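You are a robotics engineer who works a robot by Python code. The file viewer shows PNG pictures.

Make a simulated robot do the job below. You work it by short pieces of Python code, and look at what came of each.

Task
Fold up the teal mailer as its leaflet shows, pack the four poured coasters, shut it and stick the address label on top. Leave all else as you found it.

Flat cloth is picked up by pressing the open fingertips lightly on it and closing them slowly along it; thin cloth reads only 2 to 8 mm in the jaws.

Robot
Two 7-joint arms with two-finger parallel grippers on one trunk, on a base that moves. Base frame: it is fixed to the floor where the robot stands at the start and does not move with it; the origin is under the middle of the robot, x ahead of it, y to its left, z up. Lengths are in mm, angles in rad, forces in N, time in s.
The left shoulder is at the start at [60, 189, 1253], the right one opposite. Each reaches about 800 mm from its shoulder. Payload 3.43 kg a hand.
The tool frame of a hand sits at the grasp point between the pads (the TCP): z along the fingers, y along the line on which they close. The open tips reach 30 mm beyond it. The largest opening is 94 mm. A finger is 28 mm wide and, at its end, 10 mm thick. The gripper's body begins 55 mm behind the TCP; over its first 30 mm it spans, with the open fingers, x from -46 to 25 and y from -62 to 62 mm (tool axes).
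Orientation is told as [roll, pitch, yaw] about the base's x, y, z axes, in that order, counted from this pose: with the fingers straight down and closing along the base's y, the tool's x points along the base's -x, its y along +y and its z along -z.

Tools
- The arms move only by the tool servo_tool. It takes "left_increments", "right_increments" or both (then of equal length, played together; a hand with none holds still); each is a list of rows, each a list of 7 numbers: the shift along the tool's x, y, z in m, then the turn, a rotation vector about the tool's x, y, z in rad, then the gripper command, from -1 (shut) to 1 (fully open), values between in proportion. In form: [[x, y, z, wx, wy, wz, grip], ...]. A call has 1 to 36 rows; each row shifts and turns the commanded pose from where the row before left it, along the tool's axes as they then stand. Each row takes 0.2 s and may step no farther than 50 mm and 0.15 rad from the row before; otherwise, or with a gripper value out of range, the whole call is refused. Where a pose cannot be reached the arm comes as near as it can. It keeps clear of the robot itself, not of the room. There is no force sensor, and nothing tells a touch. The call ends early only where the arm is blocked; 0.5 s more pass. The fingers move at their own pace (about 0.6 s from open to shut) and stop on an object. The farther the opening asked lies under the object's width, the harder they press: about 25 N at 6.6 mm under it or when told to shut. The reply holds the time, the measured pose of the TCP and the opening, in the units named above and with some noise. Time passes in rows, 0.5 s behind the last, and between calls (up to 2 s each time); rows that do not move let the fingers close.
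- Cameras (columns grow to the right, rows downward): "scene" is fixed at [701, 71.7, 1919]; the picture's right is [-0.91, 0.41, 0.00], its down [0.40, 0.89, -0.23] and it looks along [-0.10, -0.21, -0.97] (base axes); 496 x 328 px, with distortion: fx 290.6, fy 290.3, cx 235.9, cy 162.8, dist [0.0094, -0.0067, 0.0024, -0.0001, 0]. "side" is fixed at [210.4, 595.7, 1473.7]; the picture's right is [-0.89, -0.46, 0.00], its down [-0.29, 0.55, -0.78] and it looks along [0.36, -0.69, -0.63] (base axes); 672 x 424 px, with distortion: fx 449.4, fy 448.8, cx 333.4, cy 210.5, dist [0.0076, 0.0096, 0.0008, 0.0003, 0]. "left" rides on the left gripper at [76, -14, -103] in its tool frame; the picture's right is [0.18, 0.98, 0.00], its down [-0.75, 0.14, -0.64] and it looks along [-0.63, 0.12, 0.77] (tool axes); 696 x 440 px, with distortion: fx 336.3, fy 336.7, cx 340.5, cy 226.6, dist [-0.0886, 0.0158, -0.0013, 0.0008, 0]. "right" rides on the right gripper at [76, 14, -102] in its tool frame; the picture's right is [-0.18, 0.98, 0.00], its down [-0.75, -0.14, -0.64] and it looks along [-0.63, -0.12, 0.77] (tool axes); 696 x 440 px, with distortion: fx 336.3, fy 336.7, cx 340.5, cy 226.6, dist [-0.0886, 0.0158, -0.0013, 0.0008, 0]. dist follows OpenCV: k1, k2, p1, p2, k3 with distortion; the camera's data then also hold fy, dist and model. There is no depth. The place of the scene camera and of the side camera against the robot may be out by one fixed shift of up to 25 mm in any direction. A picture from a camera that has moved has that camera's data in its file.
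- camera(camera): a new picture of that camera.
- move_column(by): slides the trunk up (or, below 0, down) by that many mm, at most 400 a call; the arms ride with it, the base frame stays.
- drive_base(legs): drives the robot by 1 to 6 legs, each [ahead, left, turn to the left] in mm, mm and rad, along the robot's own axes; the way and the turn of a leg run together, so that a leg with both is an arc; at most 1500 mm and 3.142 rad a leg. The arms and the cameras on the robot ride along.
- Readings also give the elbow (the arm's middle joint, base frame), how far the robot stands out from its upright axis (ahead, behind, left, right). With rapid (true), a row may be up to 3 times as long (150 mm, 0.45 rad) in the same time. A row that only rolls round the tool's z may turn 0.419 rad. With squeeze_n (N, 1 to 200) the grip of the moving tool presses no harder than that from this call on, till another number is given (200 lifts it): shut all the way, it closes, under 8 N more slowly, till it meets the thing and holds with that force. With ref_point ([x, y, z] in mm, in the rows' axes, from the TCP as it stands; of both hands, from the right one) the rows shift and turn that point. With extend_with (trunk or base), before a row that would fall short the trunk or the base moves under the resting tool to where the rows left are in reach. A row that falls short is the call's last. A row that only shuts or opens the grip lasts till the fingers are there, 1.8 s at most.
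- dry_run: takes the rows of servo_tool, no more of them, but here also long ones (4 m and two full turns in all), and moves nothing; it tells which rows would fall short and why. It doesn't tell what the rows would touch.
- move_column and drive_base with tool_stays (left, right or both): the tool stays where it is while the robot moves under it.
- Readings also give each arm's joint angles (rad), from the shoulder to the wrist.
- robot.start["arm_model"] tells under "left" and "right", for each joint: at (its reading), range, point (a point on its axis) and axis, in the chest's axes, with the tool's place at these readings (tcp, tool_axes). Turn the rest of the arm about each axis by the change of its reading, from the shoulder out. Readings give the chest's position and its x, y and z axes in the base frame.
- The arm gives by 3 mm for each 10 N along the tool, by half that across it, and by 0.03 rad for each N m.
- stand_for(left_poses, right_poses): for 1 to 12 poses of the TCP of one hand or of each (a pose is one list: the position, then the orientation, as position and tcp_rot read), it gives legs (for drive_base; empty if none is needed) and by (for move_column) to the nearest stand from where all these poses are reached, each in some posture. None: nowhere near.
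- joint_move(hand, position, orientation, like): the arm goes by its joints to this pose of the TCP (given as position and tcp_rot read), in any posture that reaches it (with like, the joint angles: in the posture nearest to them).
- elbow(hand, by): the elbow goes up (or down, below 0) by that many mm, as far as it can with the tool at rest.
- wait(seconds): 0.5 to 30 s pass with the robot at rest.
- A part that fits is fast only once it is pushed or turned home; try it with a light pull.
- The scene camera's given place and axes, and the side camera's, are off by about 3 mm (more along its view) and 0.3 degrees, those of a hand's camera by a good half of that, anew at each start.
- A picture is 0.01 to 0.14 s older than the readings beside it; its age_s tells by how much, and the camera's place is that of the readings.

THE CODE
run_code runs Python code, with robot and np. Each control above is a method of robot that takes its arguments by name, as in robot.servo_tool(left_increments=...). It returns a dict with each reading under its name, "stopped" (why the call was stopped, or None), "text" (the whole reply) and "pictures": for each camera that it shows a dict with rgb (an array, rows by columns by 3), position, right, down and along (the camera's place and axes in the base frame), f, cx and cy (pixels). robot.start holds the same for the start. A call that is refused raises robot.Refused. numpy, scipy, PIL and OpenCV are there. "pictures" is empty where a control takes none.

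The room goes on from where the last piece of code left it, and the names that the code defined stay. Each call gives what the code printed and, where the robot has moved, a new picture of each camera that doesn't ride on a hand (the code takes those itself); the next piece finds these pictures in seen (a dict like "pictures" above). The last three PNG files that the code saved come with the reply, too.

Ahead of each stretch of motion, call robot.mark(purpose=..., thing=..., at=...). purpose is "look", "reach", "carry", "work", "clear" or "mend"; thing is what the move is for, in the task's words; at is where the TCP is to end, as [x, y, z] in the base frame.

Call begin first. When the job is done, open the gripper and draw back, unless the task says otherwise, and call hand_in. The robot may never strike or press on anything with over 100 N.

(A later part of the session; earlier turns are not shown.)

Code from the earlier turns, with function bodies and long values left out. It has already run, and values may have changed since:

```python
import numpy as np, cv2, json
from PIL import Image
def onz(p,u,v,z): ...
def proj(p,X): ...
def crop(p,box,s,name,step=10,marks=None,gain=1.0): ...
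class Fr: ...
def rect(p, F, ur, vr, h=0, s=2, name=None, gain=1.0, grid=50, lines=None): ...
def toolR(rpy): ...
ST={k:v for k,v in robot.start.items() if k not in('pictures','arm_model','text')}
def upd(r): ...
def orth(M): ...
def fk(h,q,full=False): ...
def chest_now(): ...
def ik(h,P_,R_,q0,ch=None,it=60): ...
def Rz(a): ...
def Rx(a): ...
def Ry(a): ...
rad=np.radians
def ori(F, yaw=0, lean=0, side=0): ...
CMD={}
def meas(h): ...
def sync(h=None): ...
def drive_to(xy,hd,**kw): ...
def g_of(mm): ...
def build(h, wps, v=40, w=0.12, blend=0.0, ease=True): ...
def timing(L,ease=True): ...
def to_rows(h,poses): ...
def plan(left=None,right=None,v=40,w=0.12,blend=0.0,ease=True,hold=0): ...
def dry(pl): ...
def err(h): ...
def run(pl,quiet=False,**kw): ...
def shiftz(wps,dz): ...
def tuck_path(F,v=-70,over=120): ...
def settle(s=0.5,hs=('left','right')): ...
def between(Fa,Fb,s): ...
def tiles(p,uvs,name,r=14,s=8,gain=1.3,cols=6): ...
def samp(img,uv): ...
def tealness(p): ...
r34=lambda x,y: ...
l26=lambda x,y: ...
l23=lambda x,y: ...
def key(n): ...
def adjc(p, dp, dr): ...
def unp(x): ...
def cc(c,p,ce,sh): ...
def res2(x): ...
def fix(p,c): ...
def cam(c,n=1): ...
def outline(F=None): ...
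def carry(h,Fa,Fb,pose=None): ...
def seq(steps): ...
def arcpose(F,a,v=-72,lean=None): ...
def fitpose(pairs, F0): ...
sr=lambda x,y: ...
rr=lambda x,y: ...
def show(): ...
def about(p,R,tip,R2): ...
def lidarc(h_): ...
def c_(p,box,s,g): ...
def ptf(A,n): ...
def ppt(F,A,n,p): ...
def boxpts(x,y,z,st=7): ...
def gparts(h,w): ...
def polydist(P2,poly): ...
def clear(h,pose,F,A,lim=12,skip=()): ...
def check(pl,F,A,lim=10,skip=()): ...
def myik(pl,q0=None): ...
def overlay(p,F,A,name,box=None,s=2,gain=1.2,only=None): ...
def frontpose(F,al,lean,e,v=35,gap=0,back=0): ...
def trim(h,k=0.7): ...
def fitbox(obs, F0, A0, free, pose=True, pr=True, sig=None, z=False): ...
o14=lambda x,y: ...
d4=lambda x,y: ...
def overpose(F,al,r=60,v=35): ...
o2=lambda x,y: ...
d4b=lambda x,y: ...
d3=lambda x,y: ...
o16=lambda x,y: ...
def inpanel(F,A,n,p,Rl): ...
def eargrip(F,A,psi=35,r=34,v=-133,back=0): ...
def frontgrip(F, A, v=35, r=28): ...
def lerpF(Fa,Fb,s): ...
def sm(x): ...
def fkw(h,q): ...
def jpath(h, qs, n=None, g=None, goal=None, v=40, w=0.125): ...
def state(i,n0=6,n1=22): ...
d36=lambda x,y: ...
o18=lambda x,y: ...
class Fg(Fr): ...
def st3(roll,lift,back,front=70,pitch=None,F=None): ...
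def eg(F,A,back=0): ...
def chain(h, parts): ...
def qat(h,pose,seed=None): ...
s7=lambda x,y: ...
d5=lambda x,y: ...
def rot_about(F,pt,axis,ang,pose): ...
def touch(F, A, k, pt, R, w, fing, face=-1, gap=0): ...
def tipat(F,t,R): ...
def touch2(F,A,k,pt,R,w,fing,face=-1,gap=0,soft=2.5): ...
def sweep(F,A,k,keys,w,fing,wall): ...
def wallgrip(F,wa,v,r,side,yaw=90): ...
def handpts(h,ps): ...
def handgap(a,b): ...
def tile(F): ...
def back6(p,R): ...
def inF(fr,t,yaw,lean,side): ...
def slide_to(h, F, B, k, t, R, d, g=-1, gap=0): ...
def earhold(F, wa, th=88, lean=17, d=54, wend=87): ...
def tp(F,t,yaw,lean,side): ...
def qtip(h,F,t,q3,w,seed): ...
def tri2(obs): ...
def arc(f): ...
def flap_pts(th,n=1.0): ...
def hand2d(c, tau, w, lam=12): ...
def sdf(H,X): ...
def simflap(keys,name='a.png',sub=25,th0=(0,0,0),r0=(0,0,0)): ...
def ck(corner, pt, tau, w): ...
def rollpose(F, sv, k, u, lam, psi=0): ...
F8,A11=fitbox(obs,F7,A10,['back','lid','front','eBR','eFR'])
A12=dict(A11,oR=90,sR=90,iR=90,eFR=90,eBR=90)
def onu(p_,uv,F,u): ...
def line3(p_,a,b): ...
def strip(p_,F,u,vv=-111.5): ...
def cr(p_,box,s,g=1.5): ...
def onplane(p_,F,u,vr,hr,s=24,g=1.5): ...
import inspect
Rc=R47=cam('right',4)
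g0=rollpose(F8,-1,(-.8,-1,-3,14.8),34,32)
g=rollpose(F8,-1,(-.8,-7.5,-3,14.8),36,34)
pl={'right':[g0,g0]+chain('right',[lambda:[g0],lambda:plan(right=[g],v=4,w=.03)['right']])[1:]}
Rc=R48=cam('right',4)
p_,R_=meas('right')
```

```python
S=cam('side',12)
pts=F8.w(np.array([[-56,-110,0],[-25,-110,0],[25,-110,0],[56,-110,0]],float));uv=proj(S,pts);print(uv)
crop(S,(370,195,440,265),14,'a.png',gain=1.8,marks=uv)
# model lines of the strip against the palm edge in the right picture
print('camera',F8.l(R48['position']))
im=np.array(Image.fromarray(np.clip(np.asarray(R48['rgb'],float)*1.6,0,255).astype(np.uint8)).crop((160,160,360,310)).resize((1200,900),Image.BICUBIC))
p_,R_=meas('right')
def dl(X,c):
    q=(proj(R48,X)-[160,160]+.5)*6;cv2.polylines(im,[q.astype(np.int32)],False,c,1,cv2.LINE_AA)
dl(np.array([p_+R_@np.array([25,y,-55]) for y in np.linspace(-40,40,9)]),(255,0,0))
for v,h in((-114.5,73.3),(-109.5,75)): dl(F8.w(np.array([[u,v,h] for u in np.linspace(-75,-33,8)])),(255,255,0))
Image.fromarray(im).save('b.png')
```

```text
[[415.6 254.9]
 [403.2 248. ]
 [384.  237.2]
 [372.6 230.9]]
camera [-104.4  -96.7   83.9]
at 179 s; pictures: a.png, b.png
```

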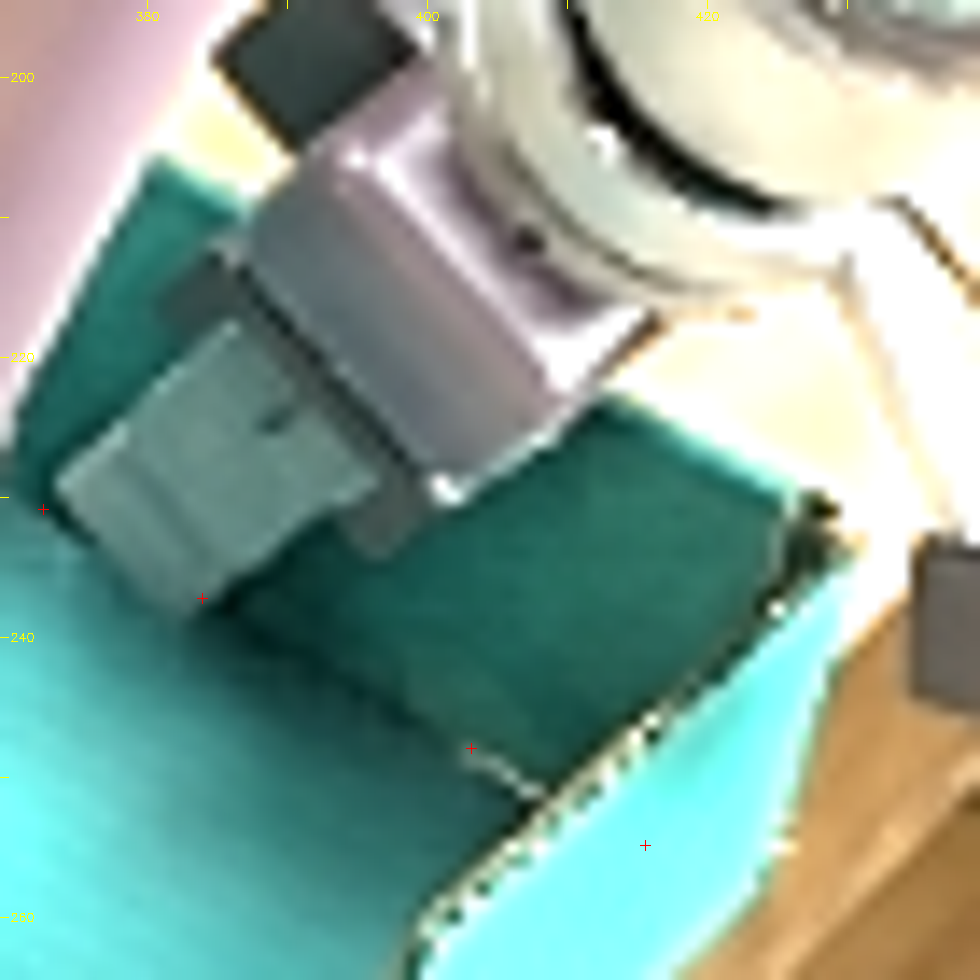

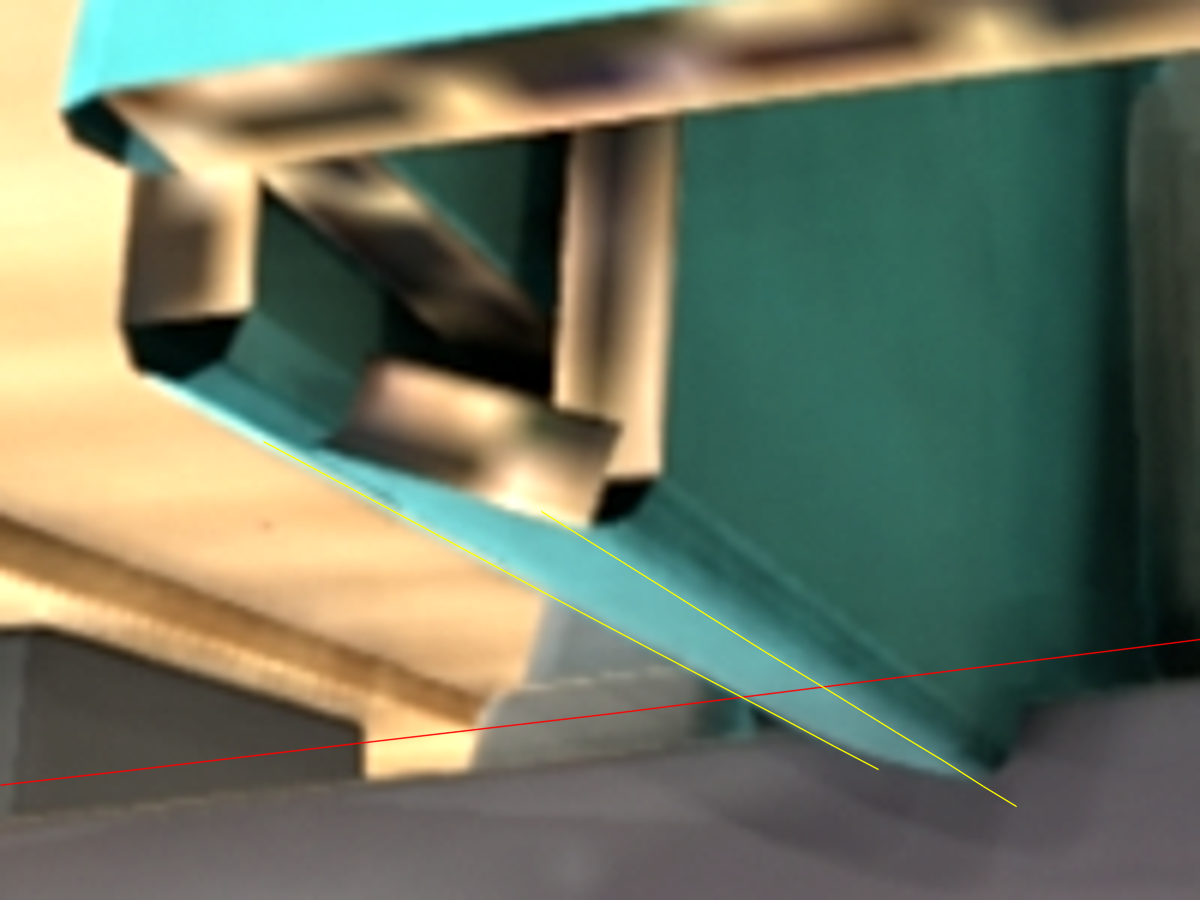

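```python
k1=rollpose(F8,-1,(-.3,12,-3,16.5),31,30);k2=rollpose(F8,-1,(2,32,-2.5,17),16,19);k3=rollpose(F8,-1,(4,50,-1.5,15),5,12)
pl=plan(right=[k1,k2,k3],v=20,w=.1,blend=.3);pl['right'].append((k3[0],k3[1],-1))
dry(pl);myik(pl);check(pl,F8,dict(A12,back=89),lim=3,skip=('oR','sR','iR','eBR','eFR'))
robot.mark(purpose='mend',thing='right side wall of the teal mailer (pinch its top to draw the inner wall down)',at=k3[0].tolist())
run(pl,squeeze_n=15)
Rc=R49=cam('right',4)
Image.fromarray(onplane(Rc,F8,-73,(-128,-100),(56,84))).save('r.png')
Image.fromarray(np.clip(np.asarray(Rc['rgb'],float)*1.5,0,255).astype(np.uint8)).resize((1392,880),Image.BICUBIC).save('r2.png')
```

```text
7 rows; dry: every row is in reach
right min [-0.31, 1.02, 0.26, 1.73, 0.33, -0.74, -0.17] max [-0.26, 1.19, 0.41, 1.85, 0.44, -0.2, 0.0] end [-0.26, 1.02, 0.26, 1.85, 0.44, -0.2, -0.17] maxstep 0.13 bad []
right 0 {'f+/floor': -0.4, 'f+/table': 1.5, 'f-/table': 2.9, 'cam/front': 1.1}
left err [ 2.9 -1.8  4.4] [ 1.9 26.7 -6.8] open 6.6 q [-0.21, 0.58, 1.7, 0.48, -1.09, 0.07, 1.25]
right err [-1.1  0.6  0.8] [  7.2  -2.5 -12.6] open 10.1 q [-0.27, 1.01, 0.29, 1.85, 0.4, -0.22, -0.1]
at 182 s; pictures: scene, side, r.png, r2.png
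```

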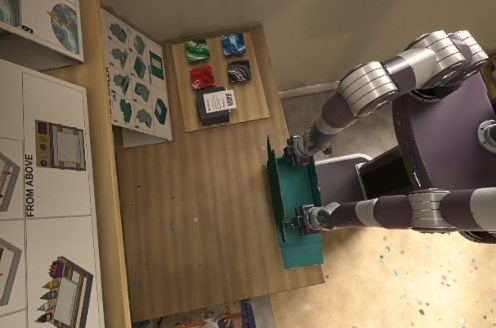

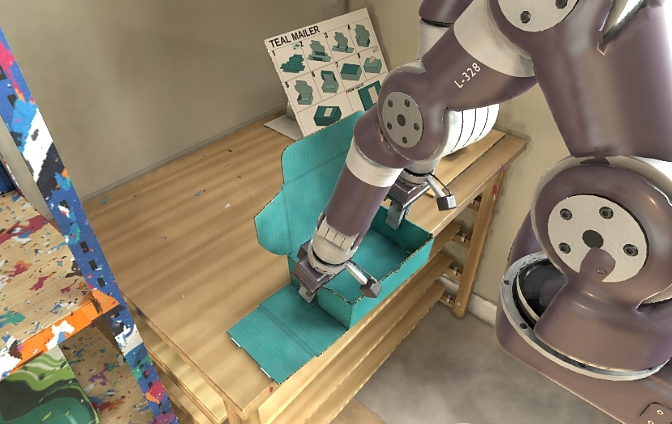

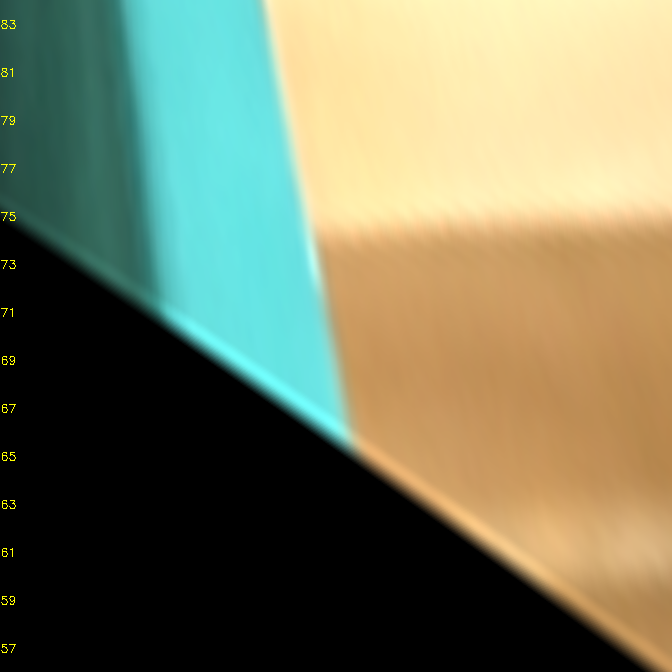

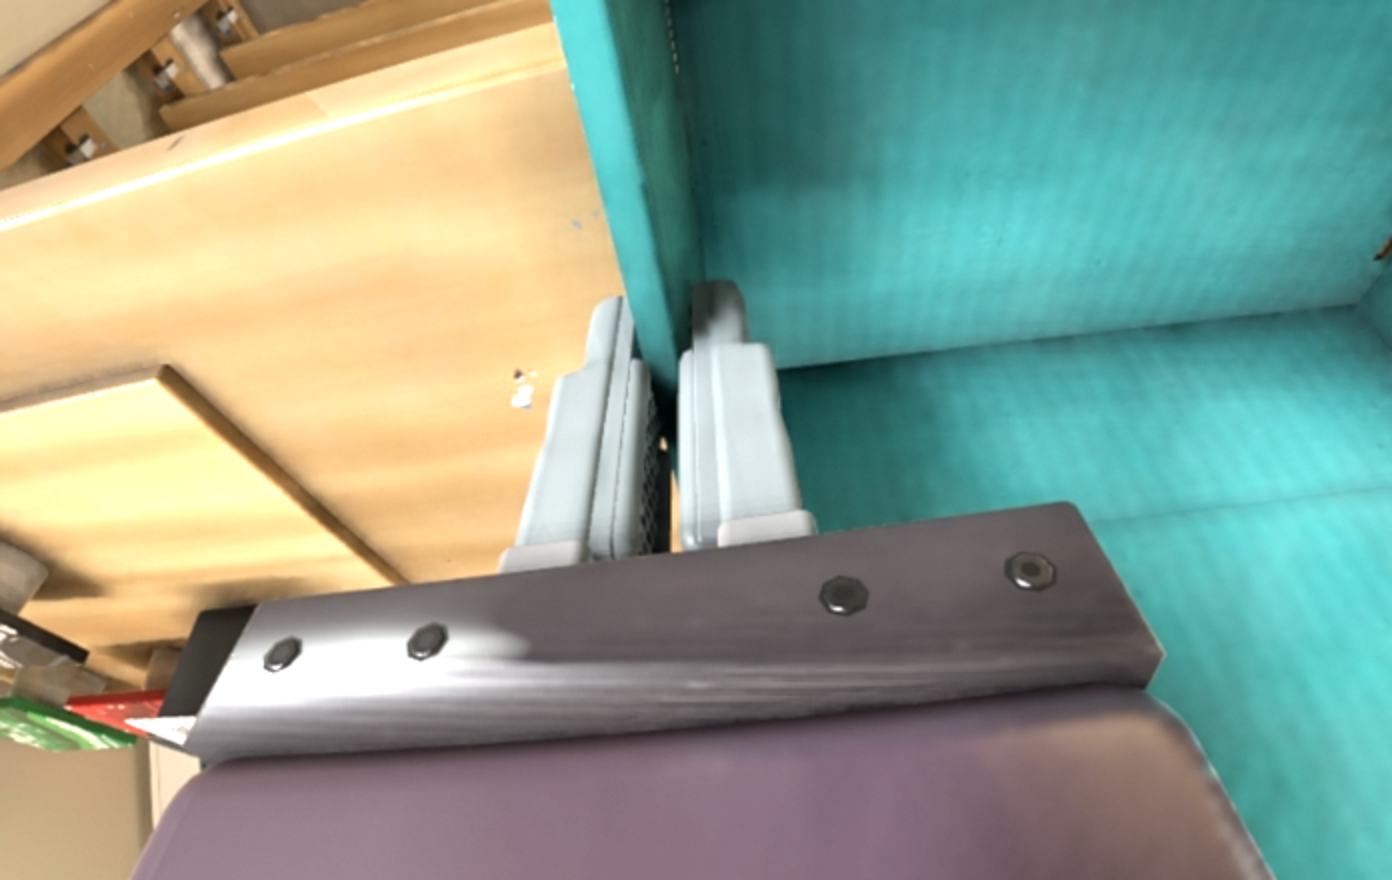

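```python
Rc=R49=cam('right',10);S=cam('side',6)
crop(Rc,(270,0,400,230),5,'a.png',gain=2.0)
overlay(S,F8,dict(A12,back=89,front=84.5),'s.png',(220,90,460,400),4)
print(F8.l(Rc['position']),ST['right_opening'])
rect(Rc,F8,(-70,20),(-130,-90),0,10,'b.png',gain=2.2,grid=10);
```

```text
[-100.6  -93.6  166.3] 10.1
at 182 s; pictures: a.png, s.png, b.png
```

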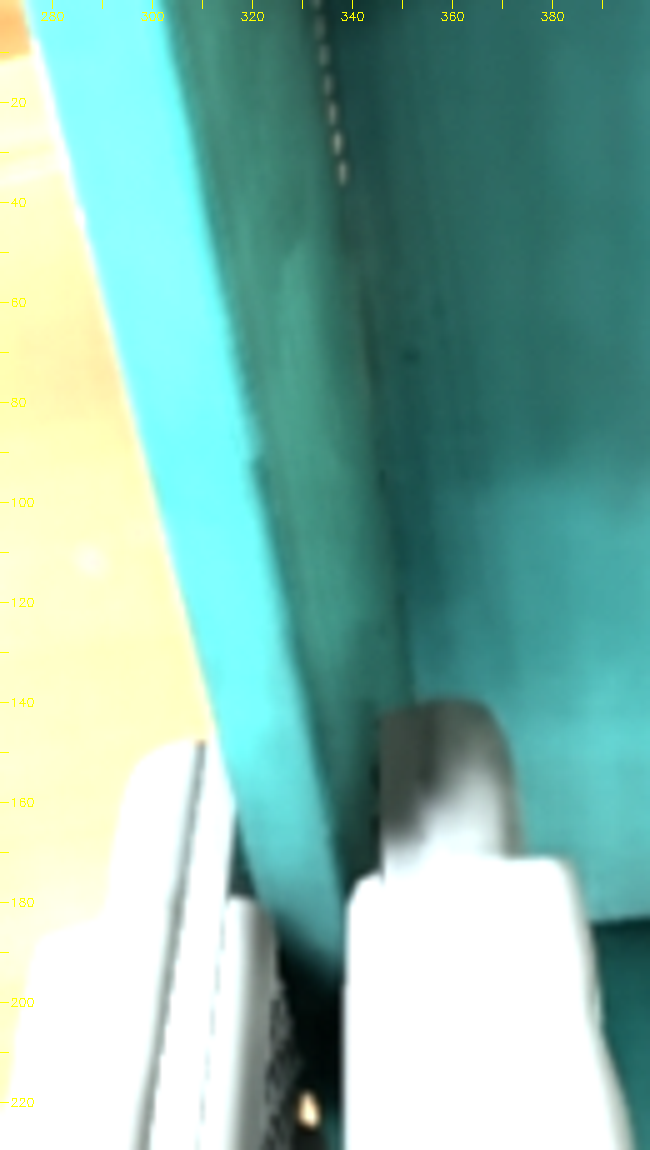

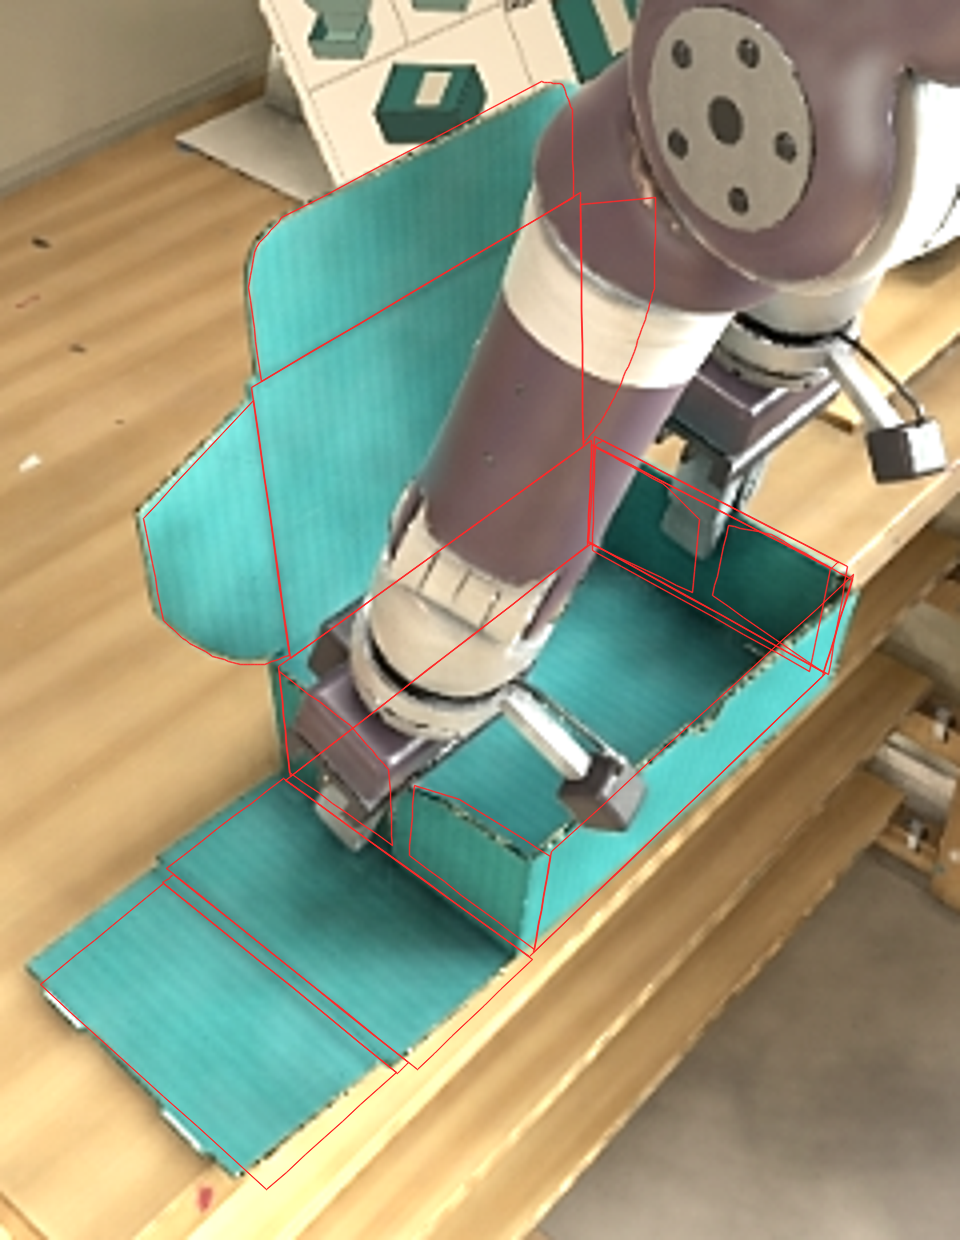

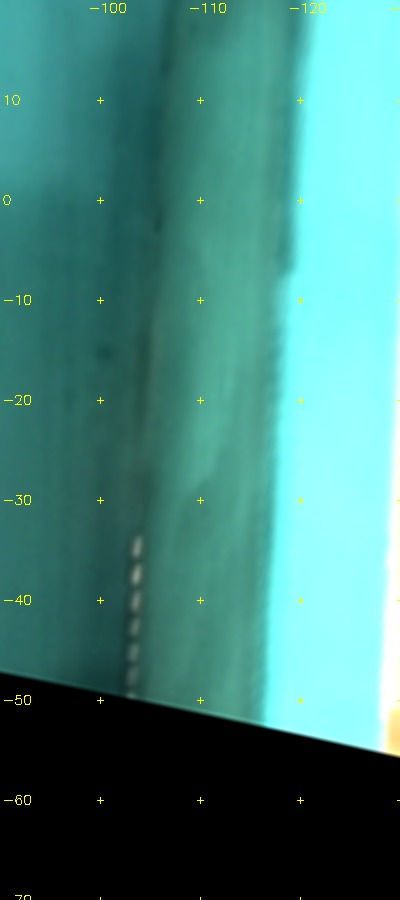

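```python
p_,R_=meas('right')
def ray(p,uv):
    a=onz(p,uv[0],uv[1],p['position'][2]-100) ;d=a-p['position'];return d/np.linalg.norm(d)
def ontool(p,uv,x):
    o=R_.T@(p['position']-p_);d=R_.T@ray(p,uv);return o+d*(x-o[0])/d[0]
for n,uv in dict(tipI=(346,143),tipIo=(371,150),ledgeI=(340,177),ledgeIb=(346,174),tipO=(310,148),ledgeO=(323,180),ledgeOb=(315,179),baseI=(341,272),baseO=(318,278),shoulder=(383,172)).items():
    print(n,[ontool(R49,uv,x).round(1).tolist() for x in (10,14)])
crop(R49,(280,130,400,290),7,'a.png',gain=1.0)
crop(R47,(320,120,440,290),7,'b.png',gain=2.0)
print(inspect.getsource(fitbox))
```

```text
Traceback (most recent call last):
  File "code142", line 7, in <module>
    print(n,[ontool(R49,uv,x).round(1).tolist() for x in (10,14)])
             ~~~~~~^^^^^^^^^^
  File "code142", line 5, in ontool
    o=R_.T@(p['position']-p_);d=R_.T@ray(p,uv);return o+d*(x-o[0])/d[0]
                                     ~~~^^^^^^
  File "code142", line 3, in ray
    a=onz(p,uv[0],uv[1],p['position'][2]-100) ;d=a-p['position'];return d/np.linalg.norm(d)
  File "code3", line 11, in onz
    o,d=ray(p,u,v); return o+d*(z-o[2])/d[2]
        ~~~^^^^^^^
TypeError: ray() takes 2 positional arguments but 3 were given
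at 182 s; pictures: none, as the robot has not moved
```

```python
import linecache,re
found=None
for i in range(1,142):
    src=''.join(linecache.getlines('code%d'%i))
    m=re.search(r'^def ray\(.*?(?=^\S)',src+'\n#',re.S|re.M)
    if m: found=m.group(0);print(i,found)
exec(found)
def ontool(p,uv,x):
    o,d=ray(p,*uv);o=R_.T@(o-p_);d=R_.T@d;return o+d*(x-o[0])/d[0]
for n,uv in dict(tipI=(346,143),tipIo=(371,150),ledgeI=(340,177),ledgeIb=(346,174),tipO=(310,148),ledgeO=(323,180),ledgeOb=(315,179),baseI=(341,272),baseO=(318,278),shoulder=(383,172)).items():
    print(n,[ontool(R49,uv,x).round(1).tolist() for x in (10,14)])
crop(R49,(280,130,400,290),7,'a.png',gain=1.0)
crop(R47,(320,120,440,290),7,'b.png',gain=2.0)
```

```text
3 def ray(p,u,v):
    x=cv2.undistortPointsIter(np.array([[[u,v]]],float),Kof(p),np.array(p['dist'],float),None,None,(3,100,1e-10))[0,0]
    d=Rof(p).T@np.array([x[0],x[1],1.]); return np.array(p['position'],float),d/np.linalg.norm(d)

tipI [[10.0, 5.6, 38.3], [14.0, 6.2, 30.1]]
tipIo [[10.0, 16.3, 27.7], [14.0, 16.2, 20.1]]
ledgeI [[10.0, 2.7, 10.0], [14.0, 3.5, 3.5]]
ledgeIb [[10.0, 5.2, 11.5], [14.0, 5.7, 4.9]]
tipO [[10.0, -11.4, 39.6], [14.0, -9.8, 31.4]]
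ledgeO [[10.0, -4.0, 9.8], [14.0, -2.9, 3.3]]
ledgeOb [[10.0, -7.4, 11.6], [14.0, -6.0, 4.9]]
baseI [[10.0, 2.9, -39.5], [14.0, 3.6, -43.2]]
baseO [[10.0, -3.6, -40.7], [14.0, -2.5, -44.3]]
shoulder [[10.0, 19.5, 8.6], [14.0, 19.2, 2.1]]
at 182 s; pictures: a.png, b.png
```

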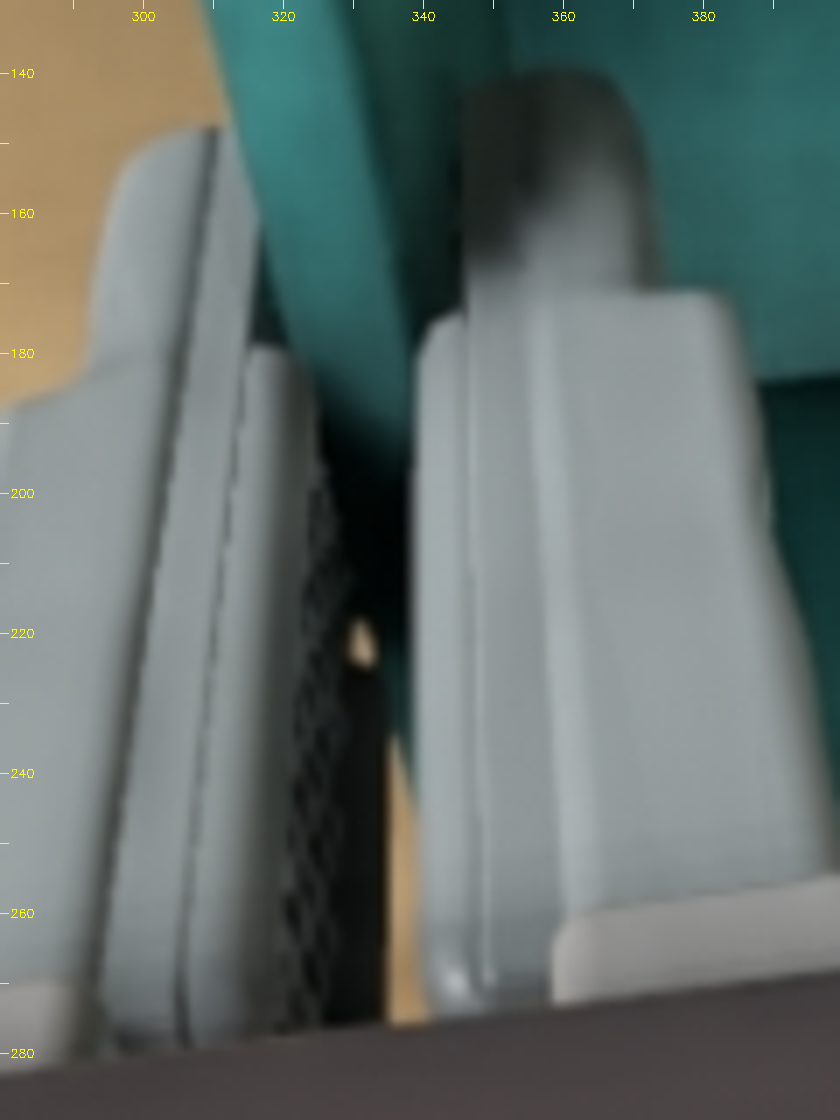

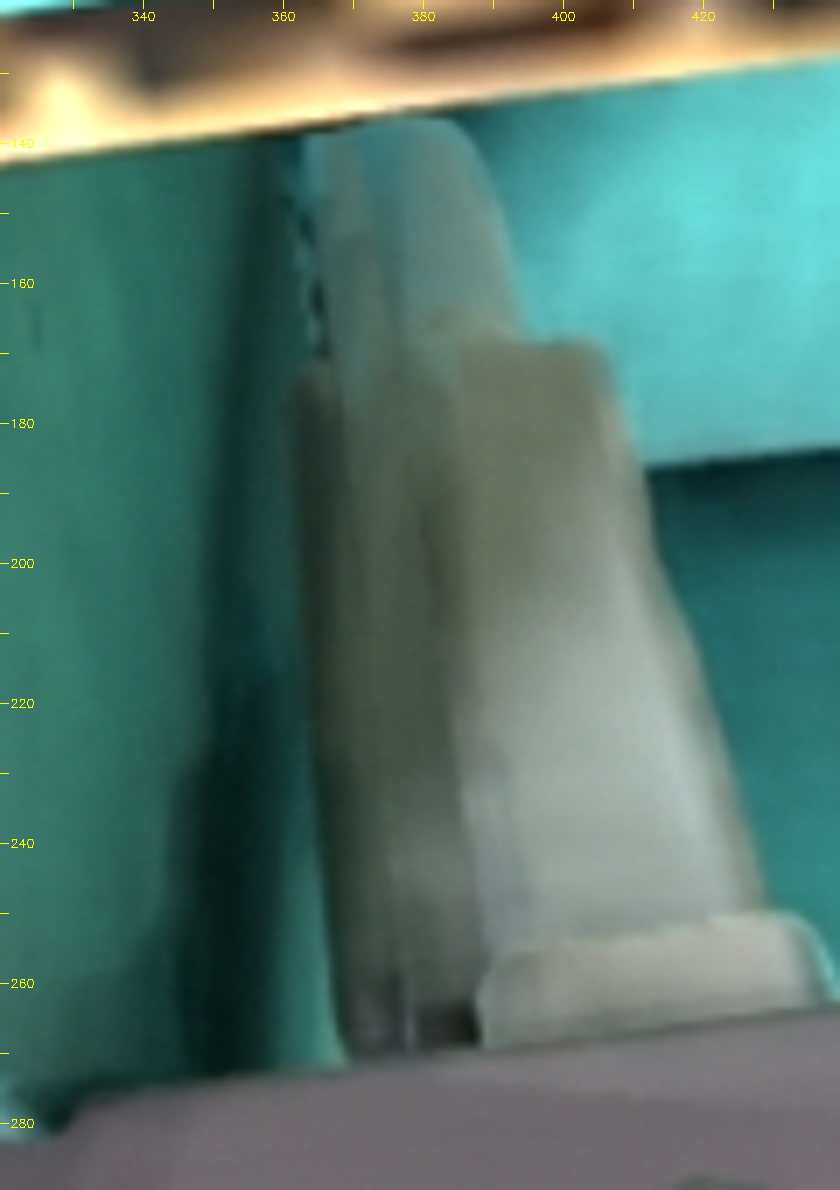

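```python
F9=Fr(F8.w([-.2,2.8,0])[:2],F8.th+rad(-2.9),F8.c[2])
g=rollpose(F9,-1,(1.5,50.5,-5,0),11,12)
print(F9.l(CMD['right'][0]),F9.l(g[0]))
robot.mark(purpose='work',thing='right side wall of the teal mailer (press the inner wall out against the ears)',at=g[0].tolist())
run(plan(right=[g],v=5,w=.05))
Rc=R50=cam('right',8)
crop(Rc,(270,0,400,230),5,'a.png',gain=2.0)
rect(Rc,F9,(-70,20),(-140,-100),0,10,'b.png',gain=2.2,grid=10);print(F9.l(Rc['position']))
```

```text
[   4.9 -114.9   81.8] [   4.9 -112.7   82.1]
left err [ 3.  -1.5  4.4] [ 3.  27.5 -1.4] open 6.6 q [-0.21, 0.58, 1.7, 0.48, -1.09, 0.07, 1.25]
right err [-1.7 -0.   1. ] [ 8.4  3.4 -5.1] open 9.6 q [-0.31, 1.08, 0.15, 1.91, 0.78, -0.22, -0.41]
[-93.9 -89.1 167.3]
at 183 s; pictures: scene, side, a.png, b.png
```

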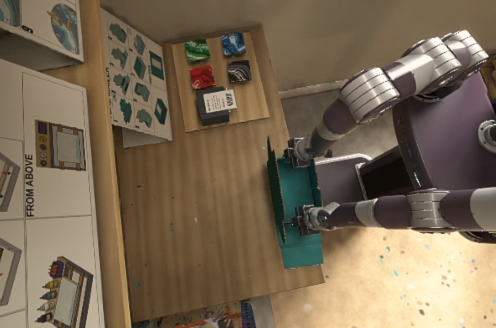

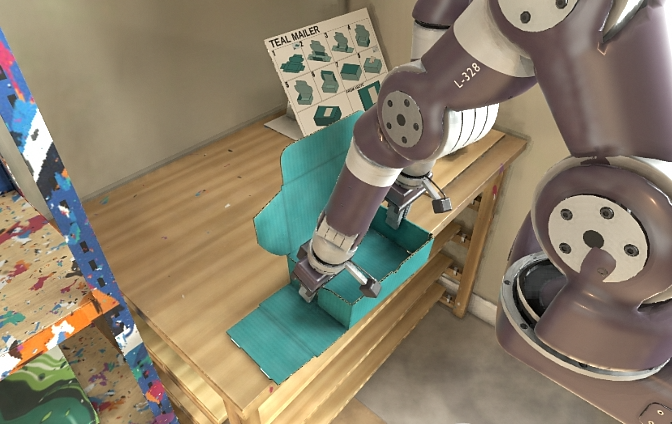

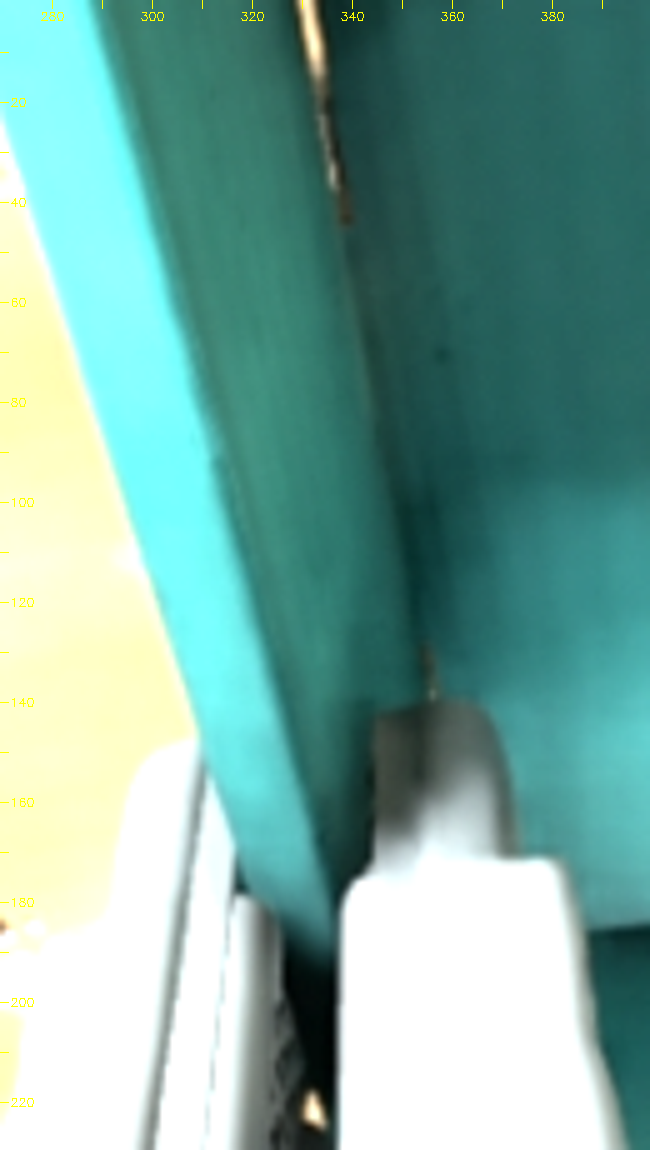

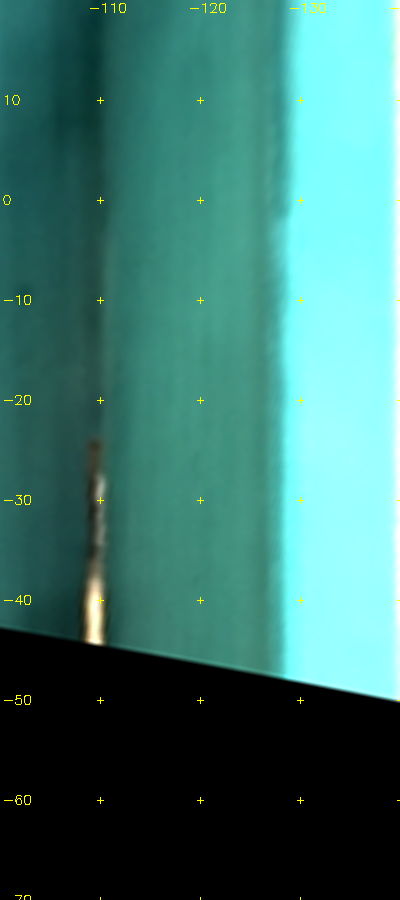

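```python
g=rollpose(F9,-1,(1.5,41.5,-5,0),11,12)
robot.mark(purpose='work',thing='right side wall of the teal mailer (press its top down)',at=g[0].tolist())
run(plan(right=[g],v=5,w=.05))
Rc=R51=cam('right',8)
crop(Rc,(270,0,400,230),5,'a.png',gain=2.0)
rect(Rc,F9,(-70,20),(-140,-100),0,10,'b.png',gain=2.2,grid=10);print(F9.l(Rc['position']))
crop(cam('side',8),(370,195,440,265),12,'c.png',gain=1.8)
```

```text
left err [ 3.  -1.6  4.3] [ 5.7 26.7  0.7] open 6.5 q [-0.21, 0.58, 1.69, 0.47, -1.09, 0.07, 1.25]
right err [-1.4  0.5  5.8] [ 9.4 -0.  -1.7] open 9.3 q [-0.31, 1.09, 0.16, 1.89, 0.78, -0.22, -0.4]
[-94.  -90.6 164.1]
at 183 s; pictures: scene, side, a.png, b.png, c.png
```

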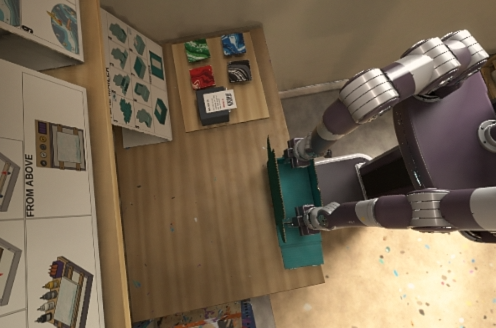

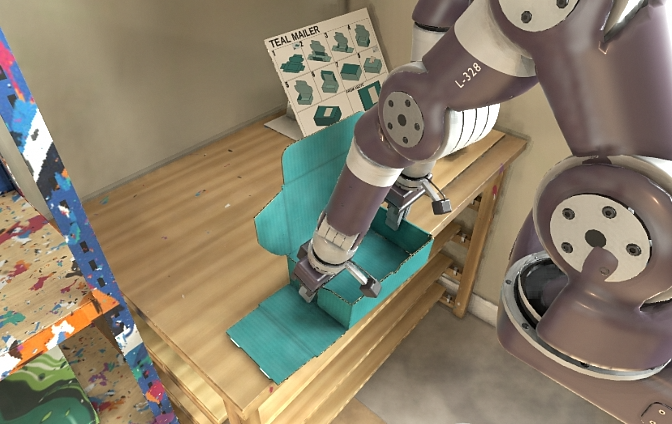

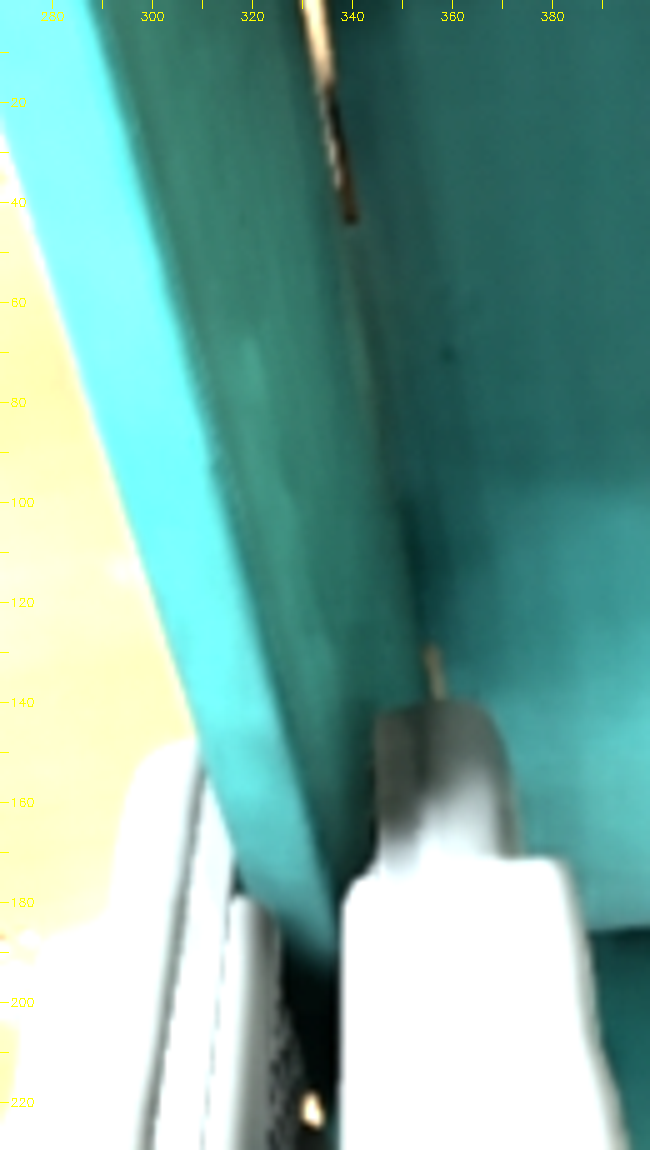

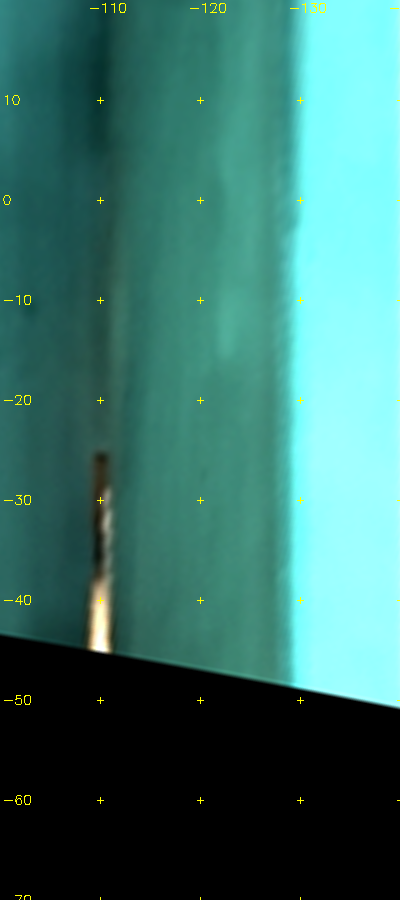

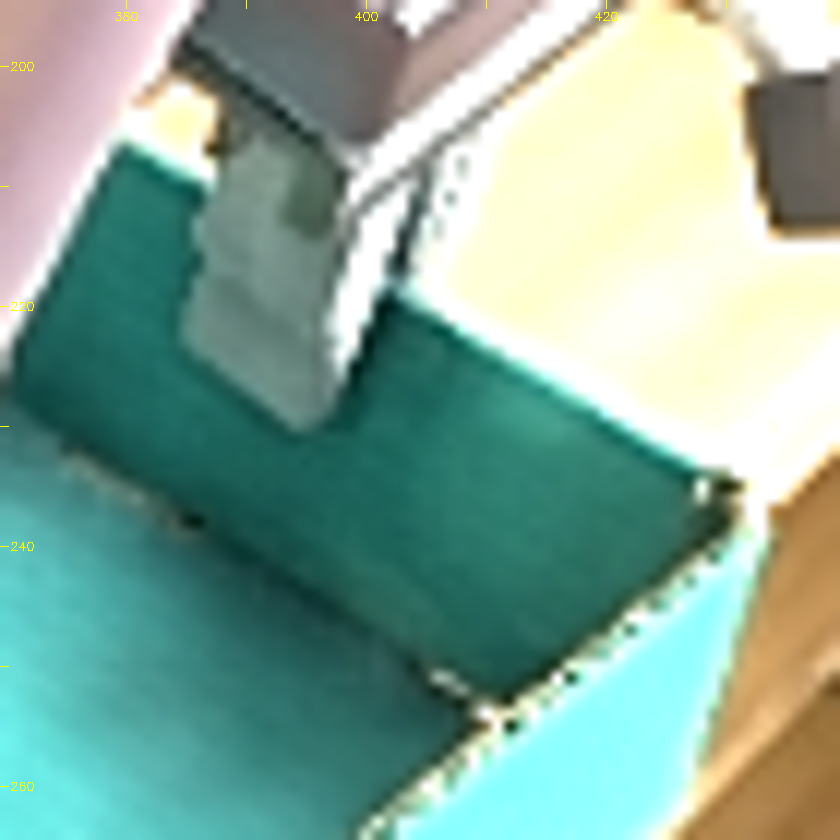

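```python
g=rollpose(F9,-1,(1.9,33,-4.3,0),11,12)
run(plan(right=[g],v=5,w=.05),squeeze_n=200)
Rc=R52=cam('right',8)
crop(Rc,(270,0,400,230),5,'a.png',gain=2.0)
rect(Rc,F9,(-70,20),(-140,-100),0,10,'b.png',gain=2.2,grid=10);print(F9.l(Rc['position']))
crop(cam('side',8),(370,195,440,265),12,'c.png',gain=1.8)
```

```text
left err [ 2.8 -1.8  4.3] [ 5.1 24.8 -0.3] open 6.5 q [-0.21, 0.59, 1.69, 0.47, -1.09, 0.07, 1.25]
right err [-0.1  0.5 15.3] [ 7.  -6.4 -0.2] open 9.3 q [-0.31, 1.08, 0.19, 1.88, 0.71, -0.22, -0.34]
[-93.4 -90.6 161.4]
at 184 s; pictures: scene, side, a.png, b.png, c.png
```

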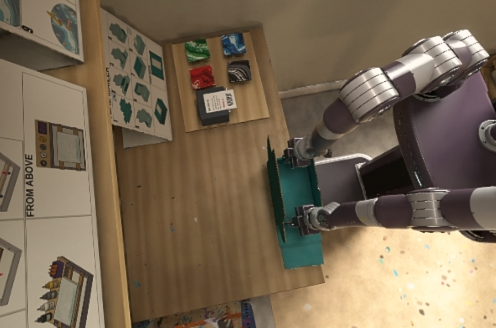

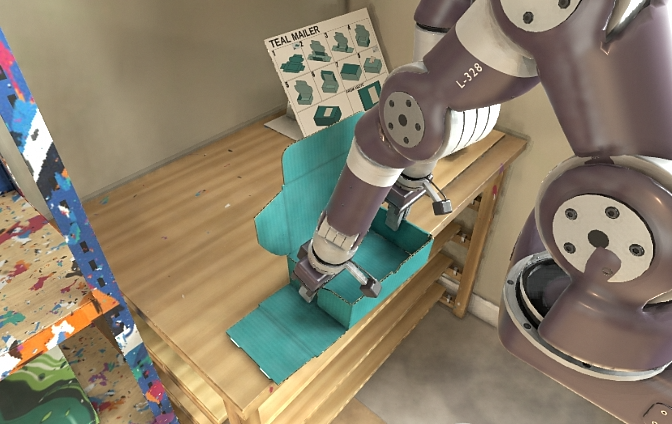

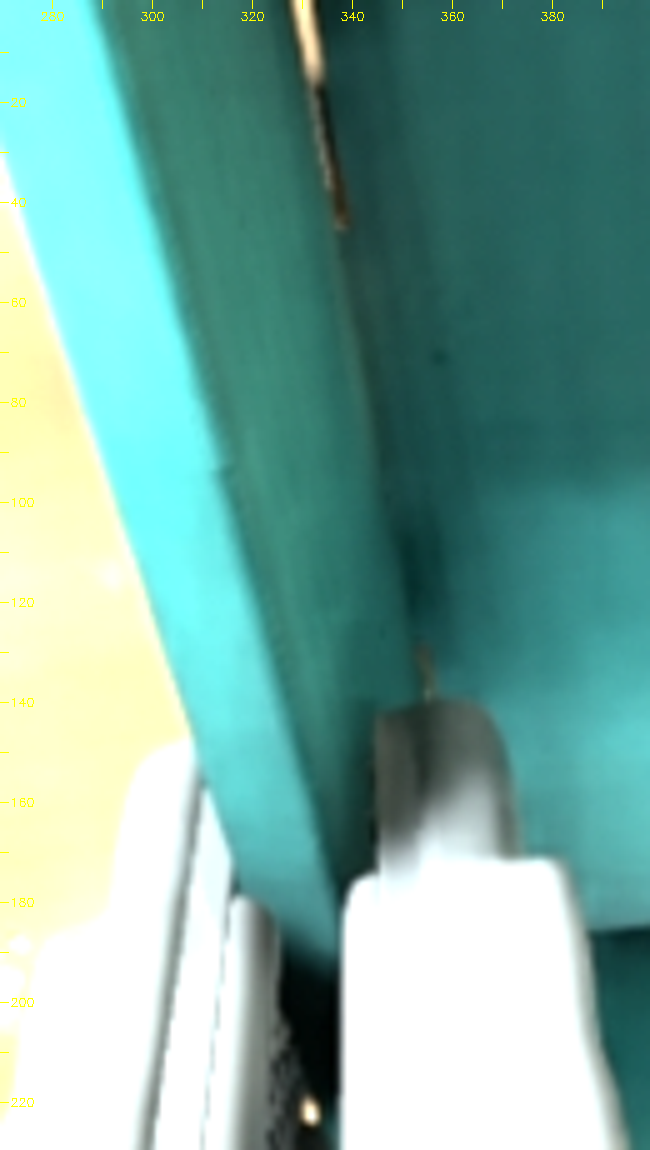

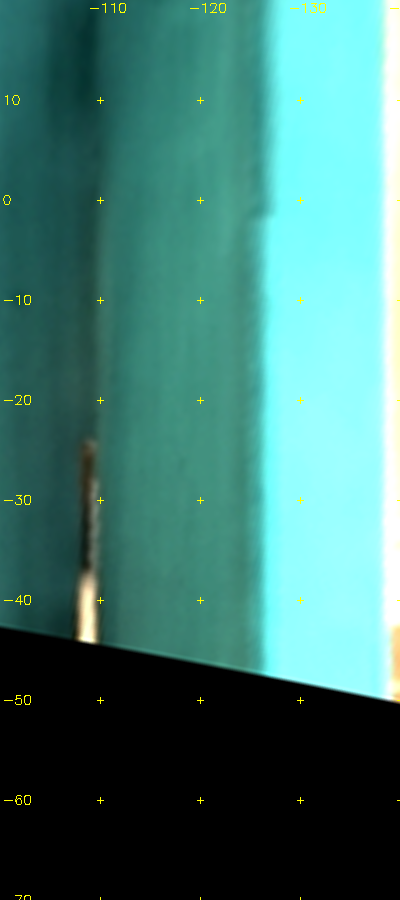

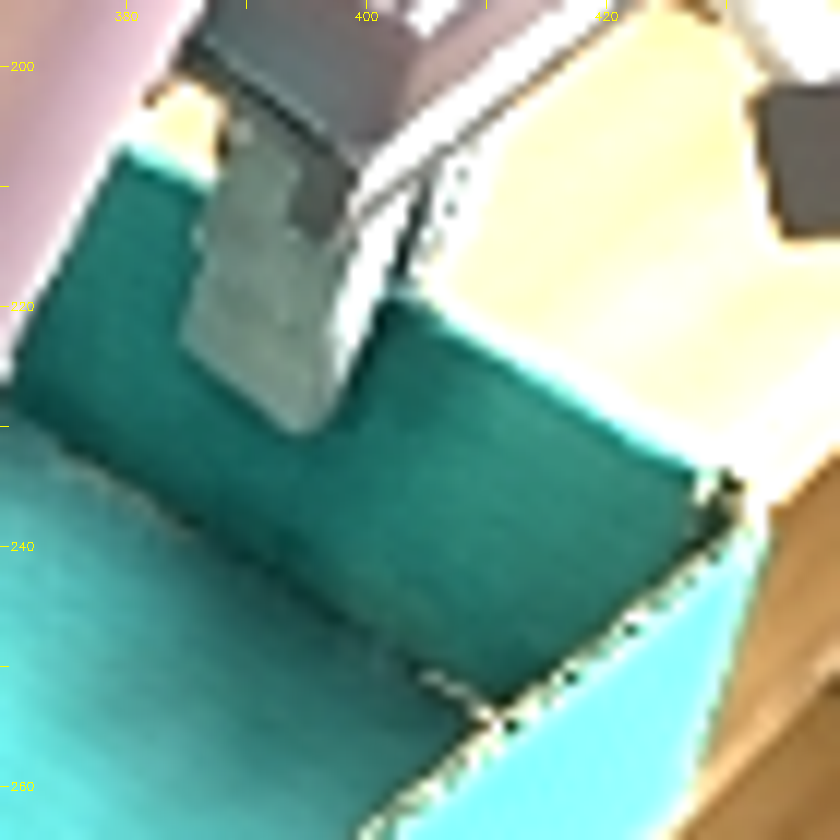

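```python
g=rollpose(F9,-1,(2.2,47,-3,0),11,12);g2=rollpose(F9,-1,(3,47.5,-1,24),11,12)
robot.mark(purpose='work',thing='right side wall of the teal mailer (try whether the tabs hold)',at=g2[0].tolist())
run({'right':[g,g2,g2]})
Rc=R53=cam('right',8)
crop(Rc,(270,0,400,230),5,'a.png',gain=2.0)
rect(Rc,F9,(-70,20),(-140,-100),0,10,'b.png',gain=2.2,grid=10);print(F9.l(Rc['position']))
crop(cam('side',8),(370,195,440,265),12,'c.png',gain=1.8)
```

```text
left err [ 1.9 -1.2  3.2] [ 4.6 26.  -3.7] open 6.5 q [-0.21, 0.58, 1.7, 0.48, -1.09, 0.07, 1.25]
right err [-1.   3.1  0.3] [ 3.4 -1.7 -1. ] open 24.1 q [-0.28, 1.01, 0.3, 1.83, 0.44, -0.21, -0.09]
[-93.9 -93.2 165.5]
at 185 s; pictures: scene, side, a.png, b.png, c.png
```

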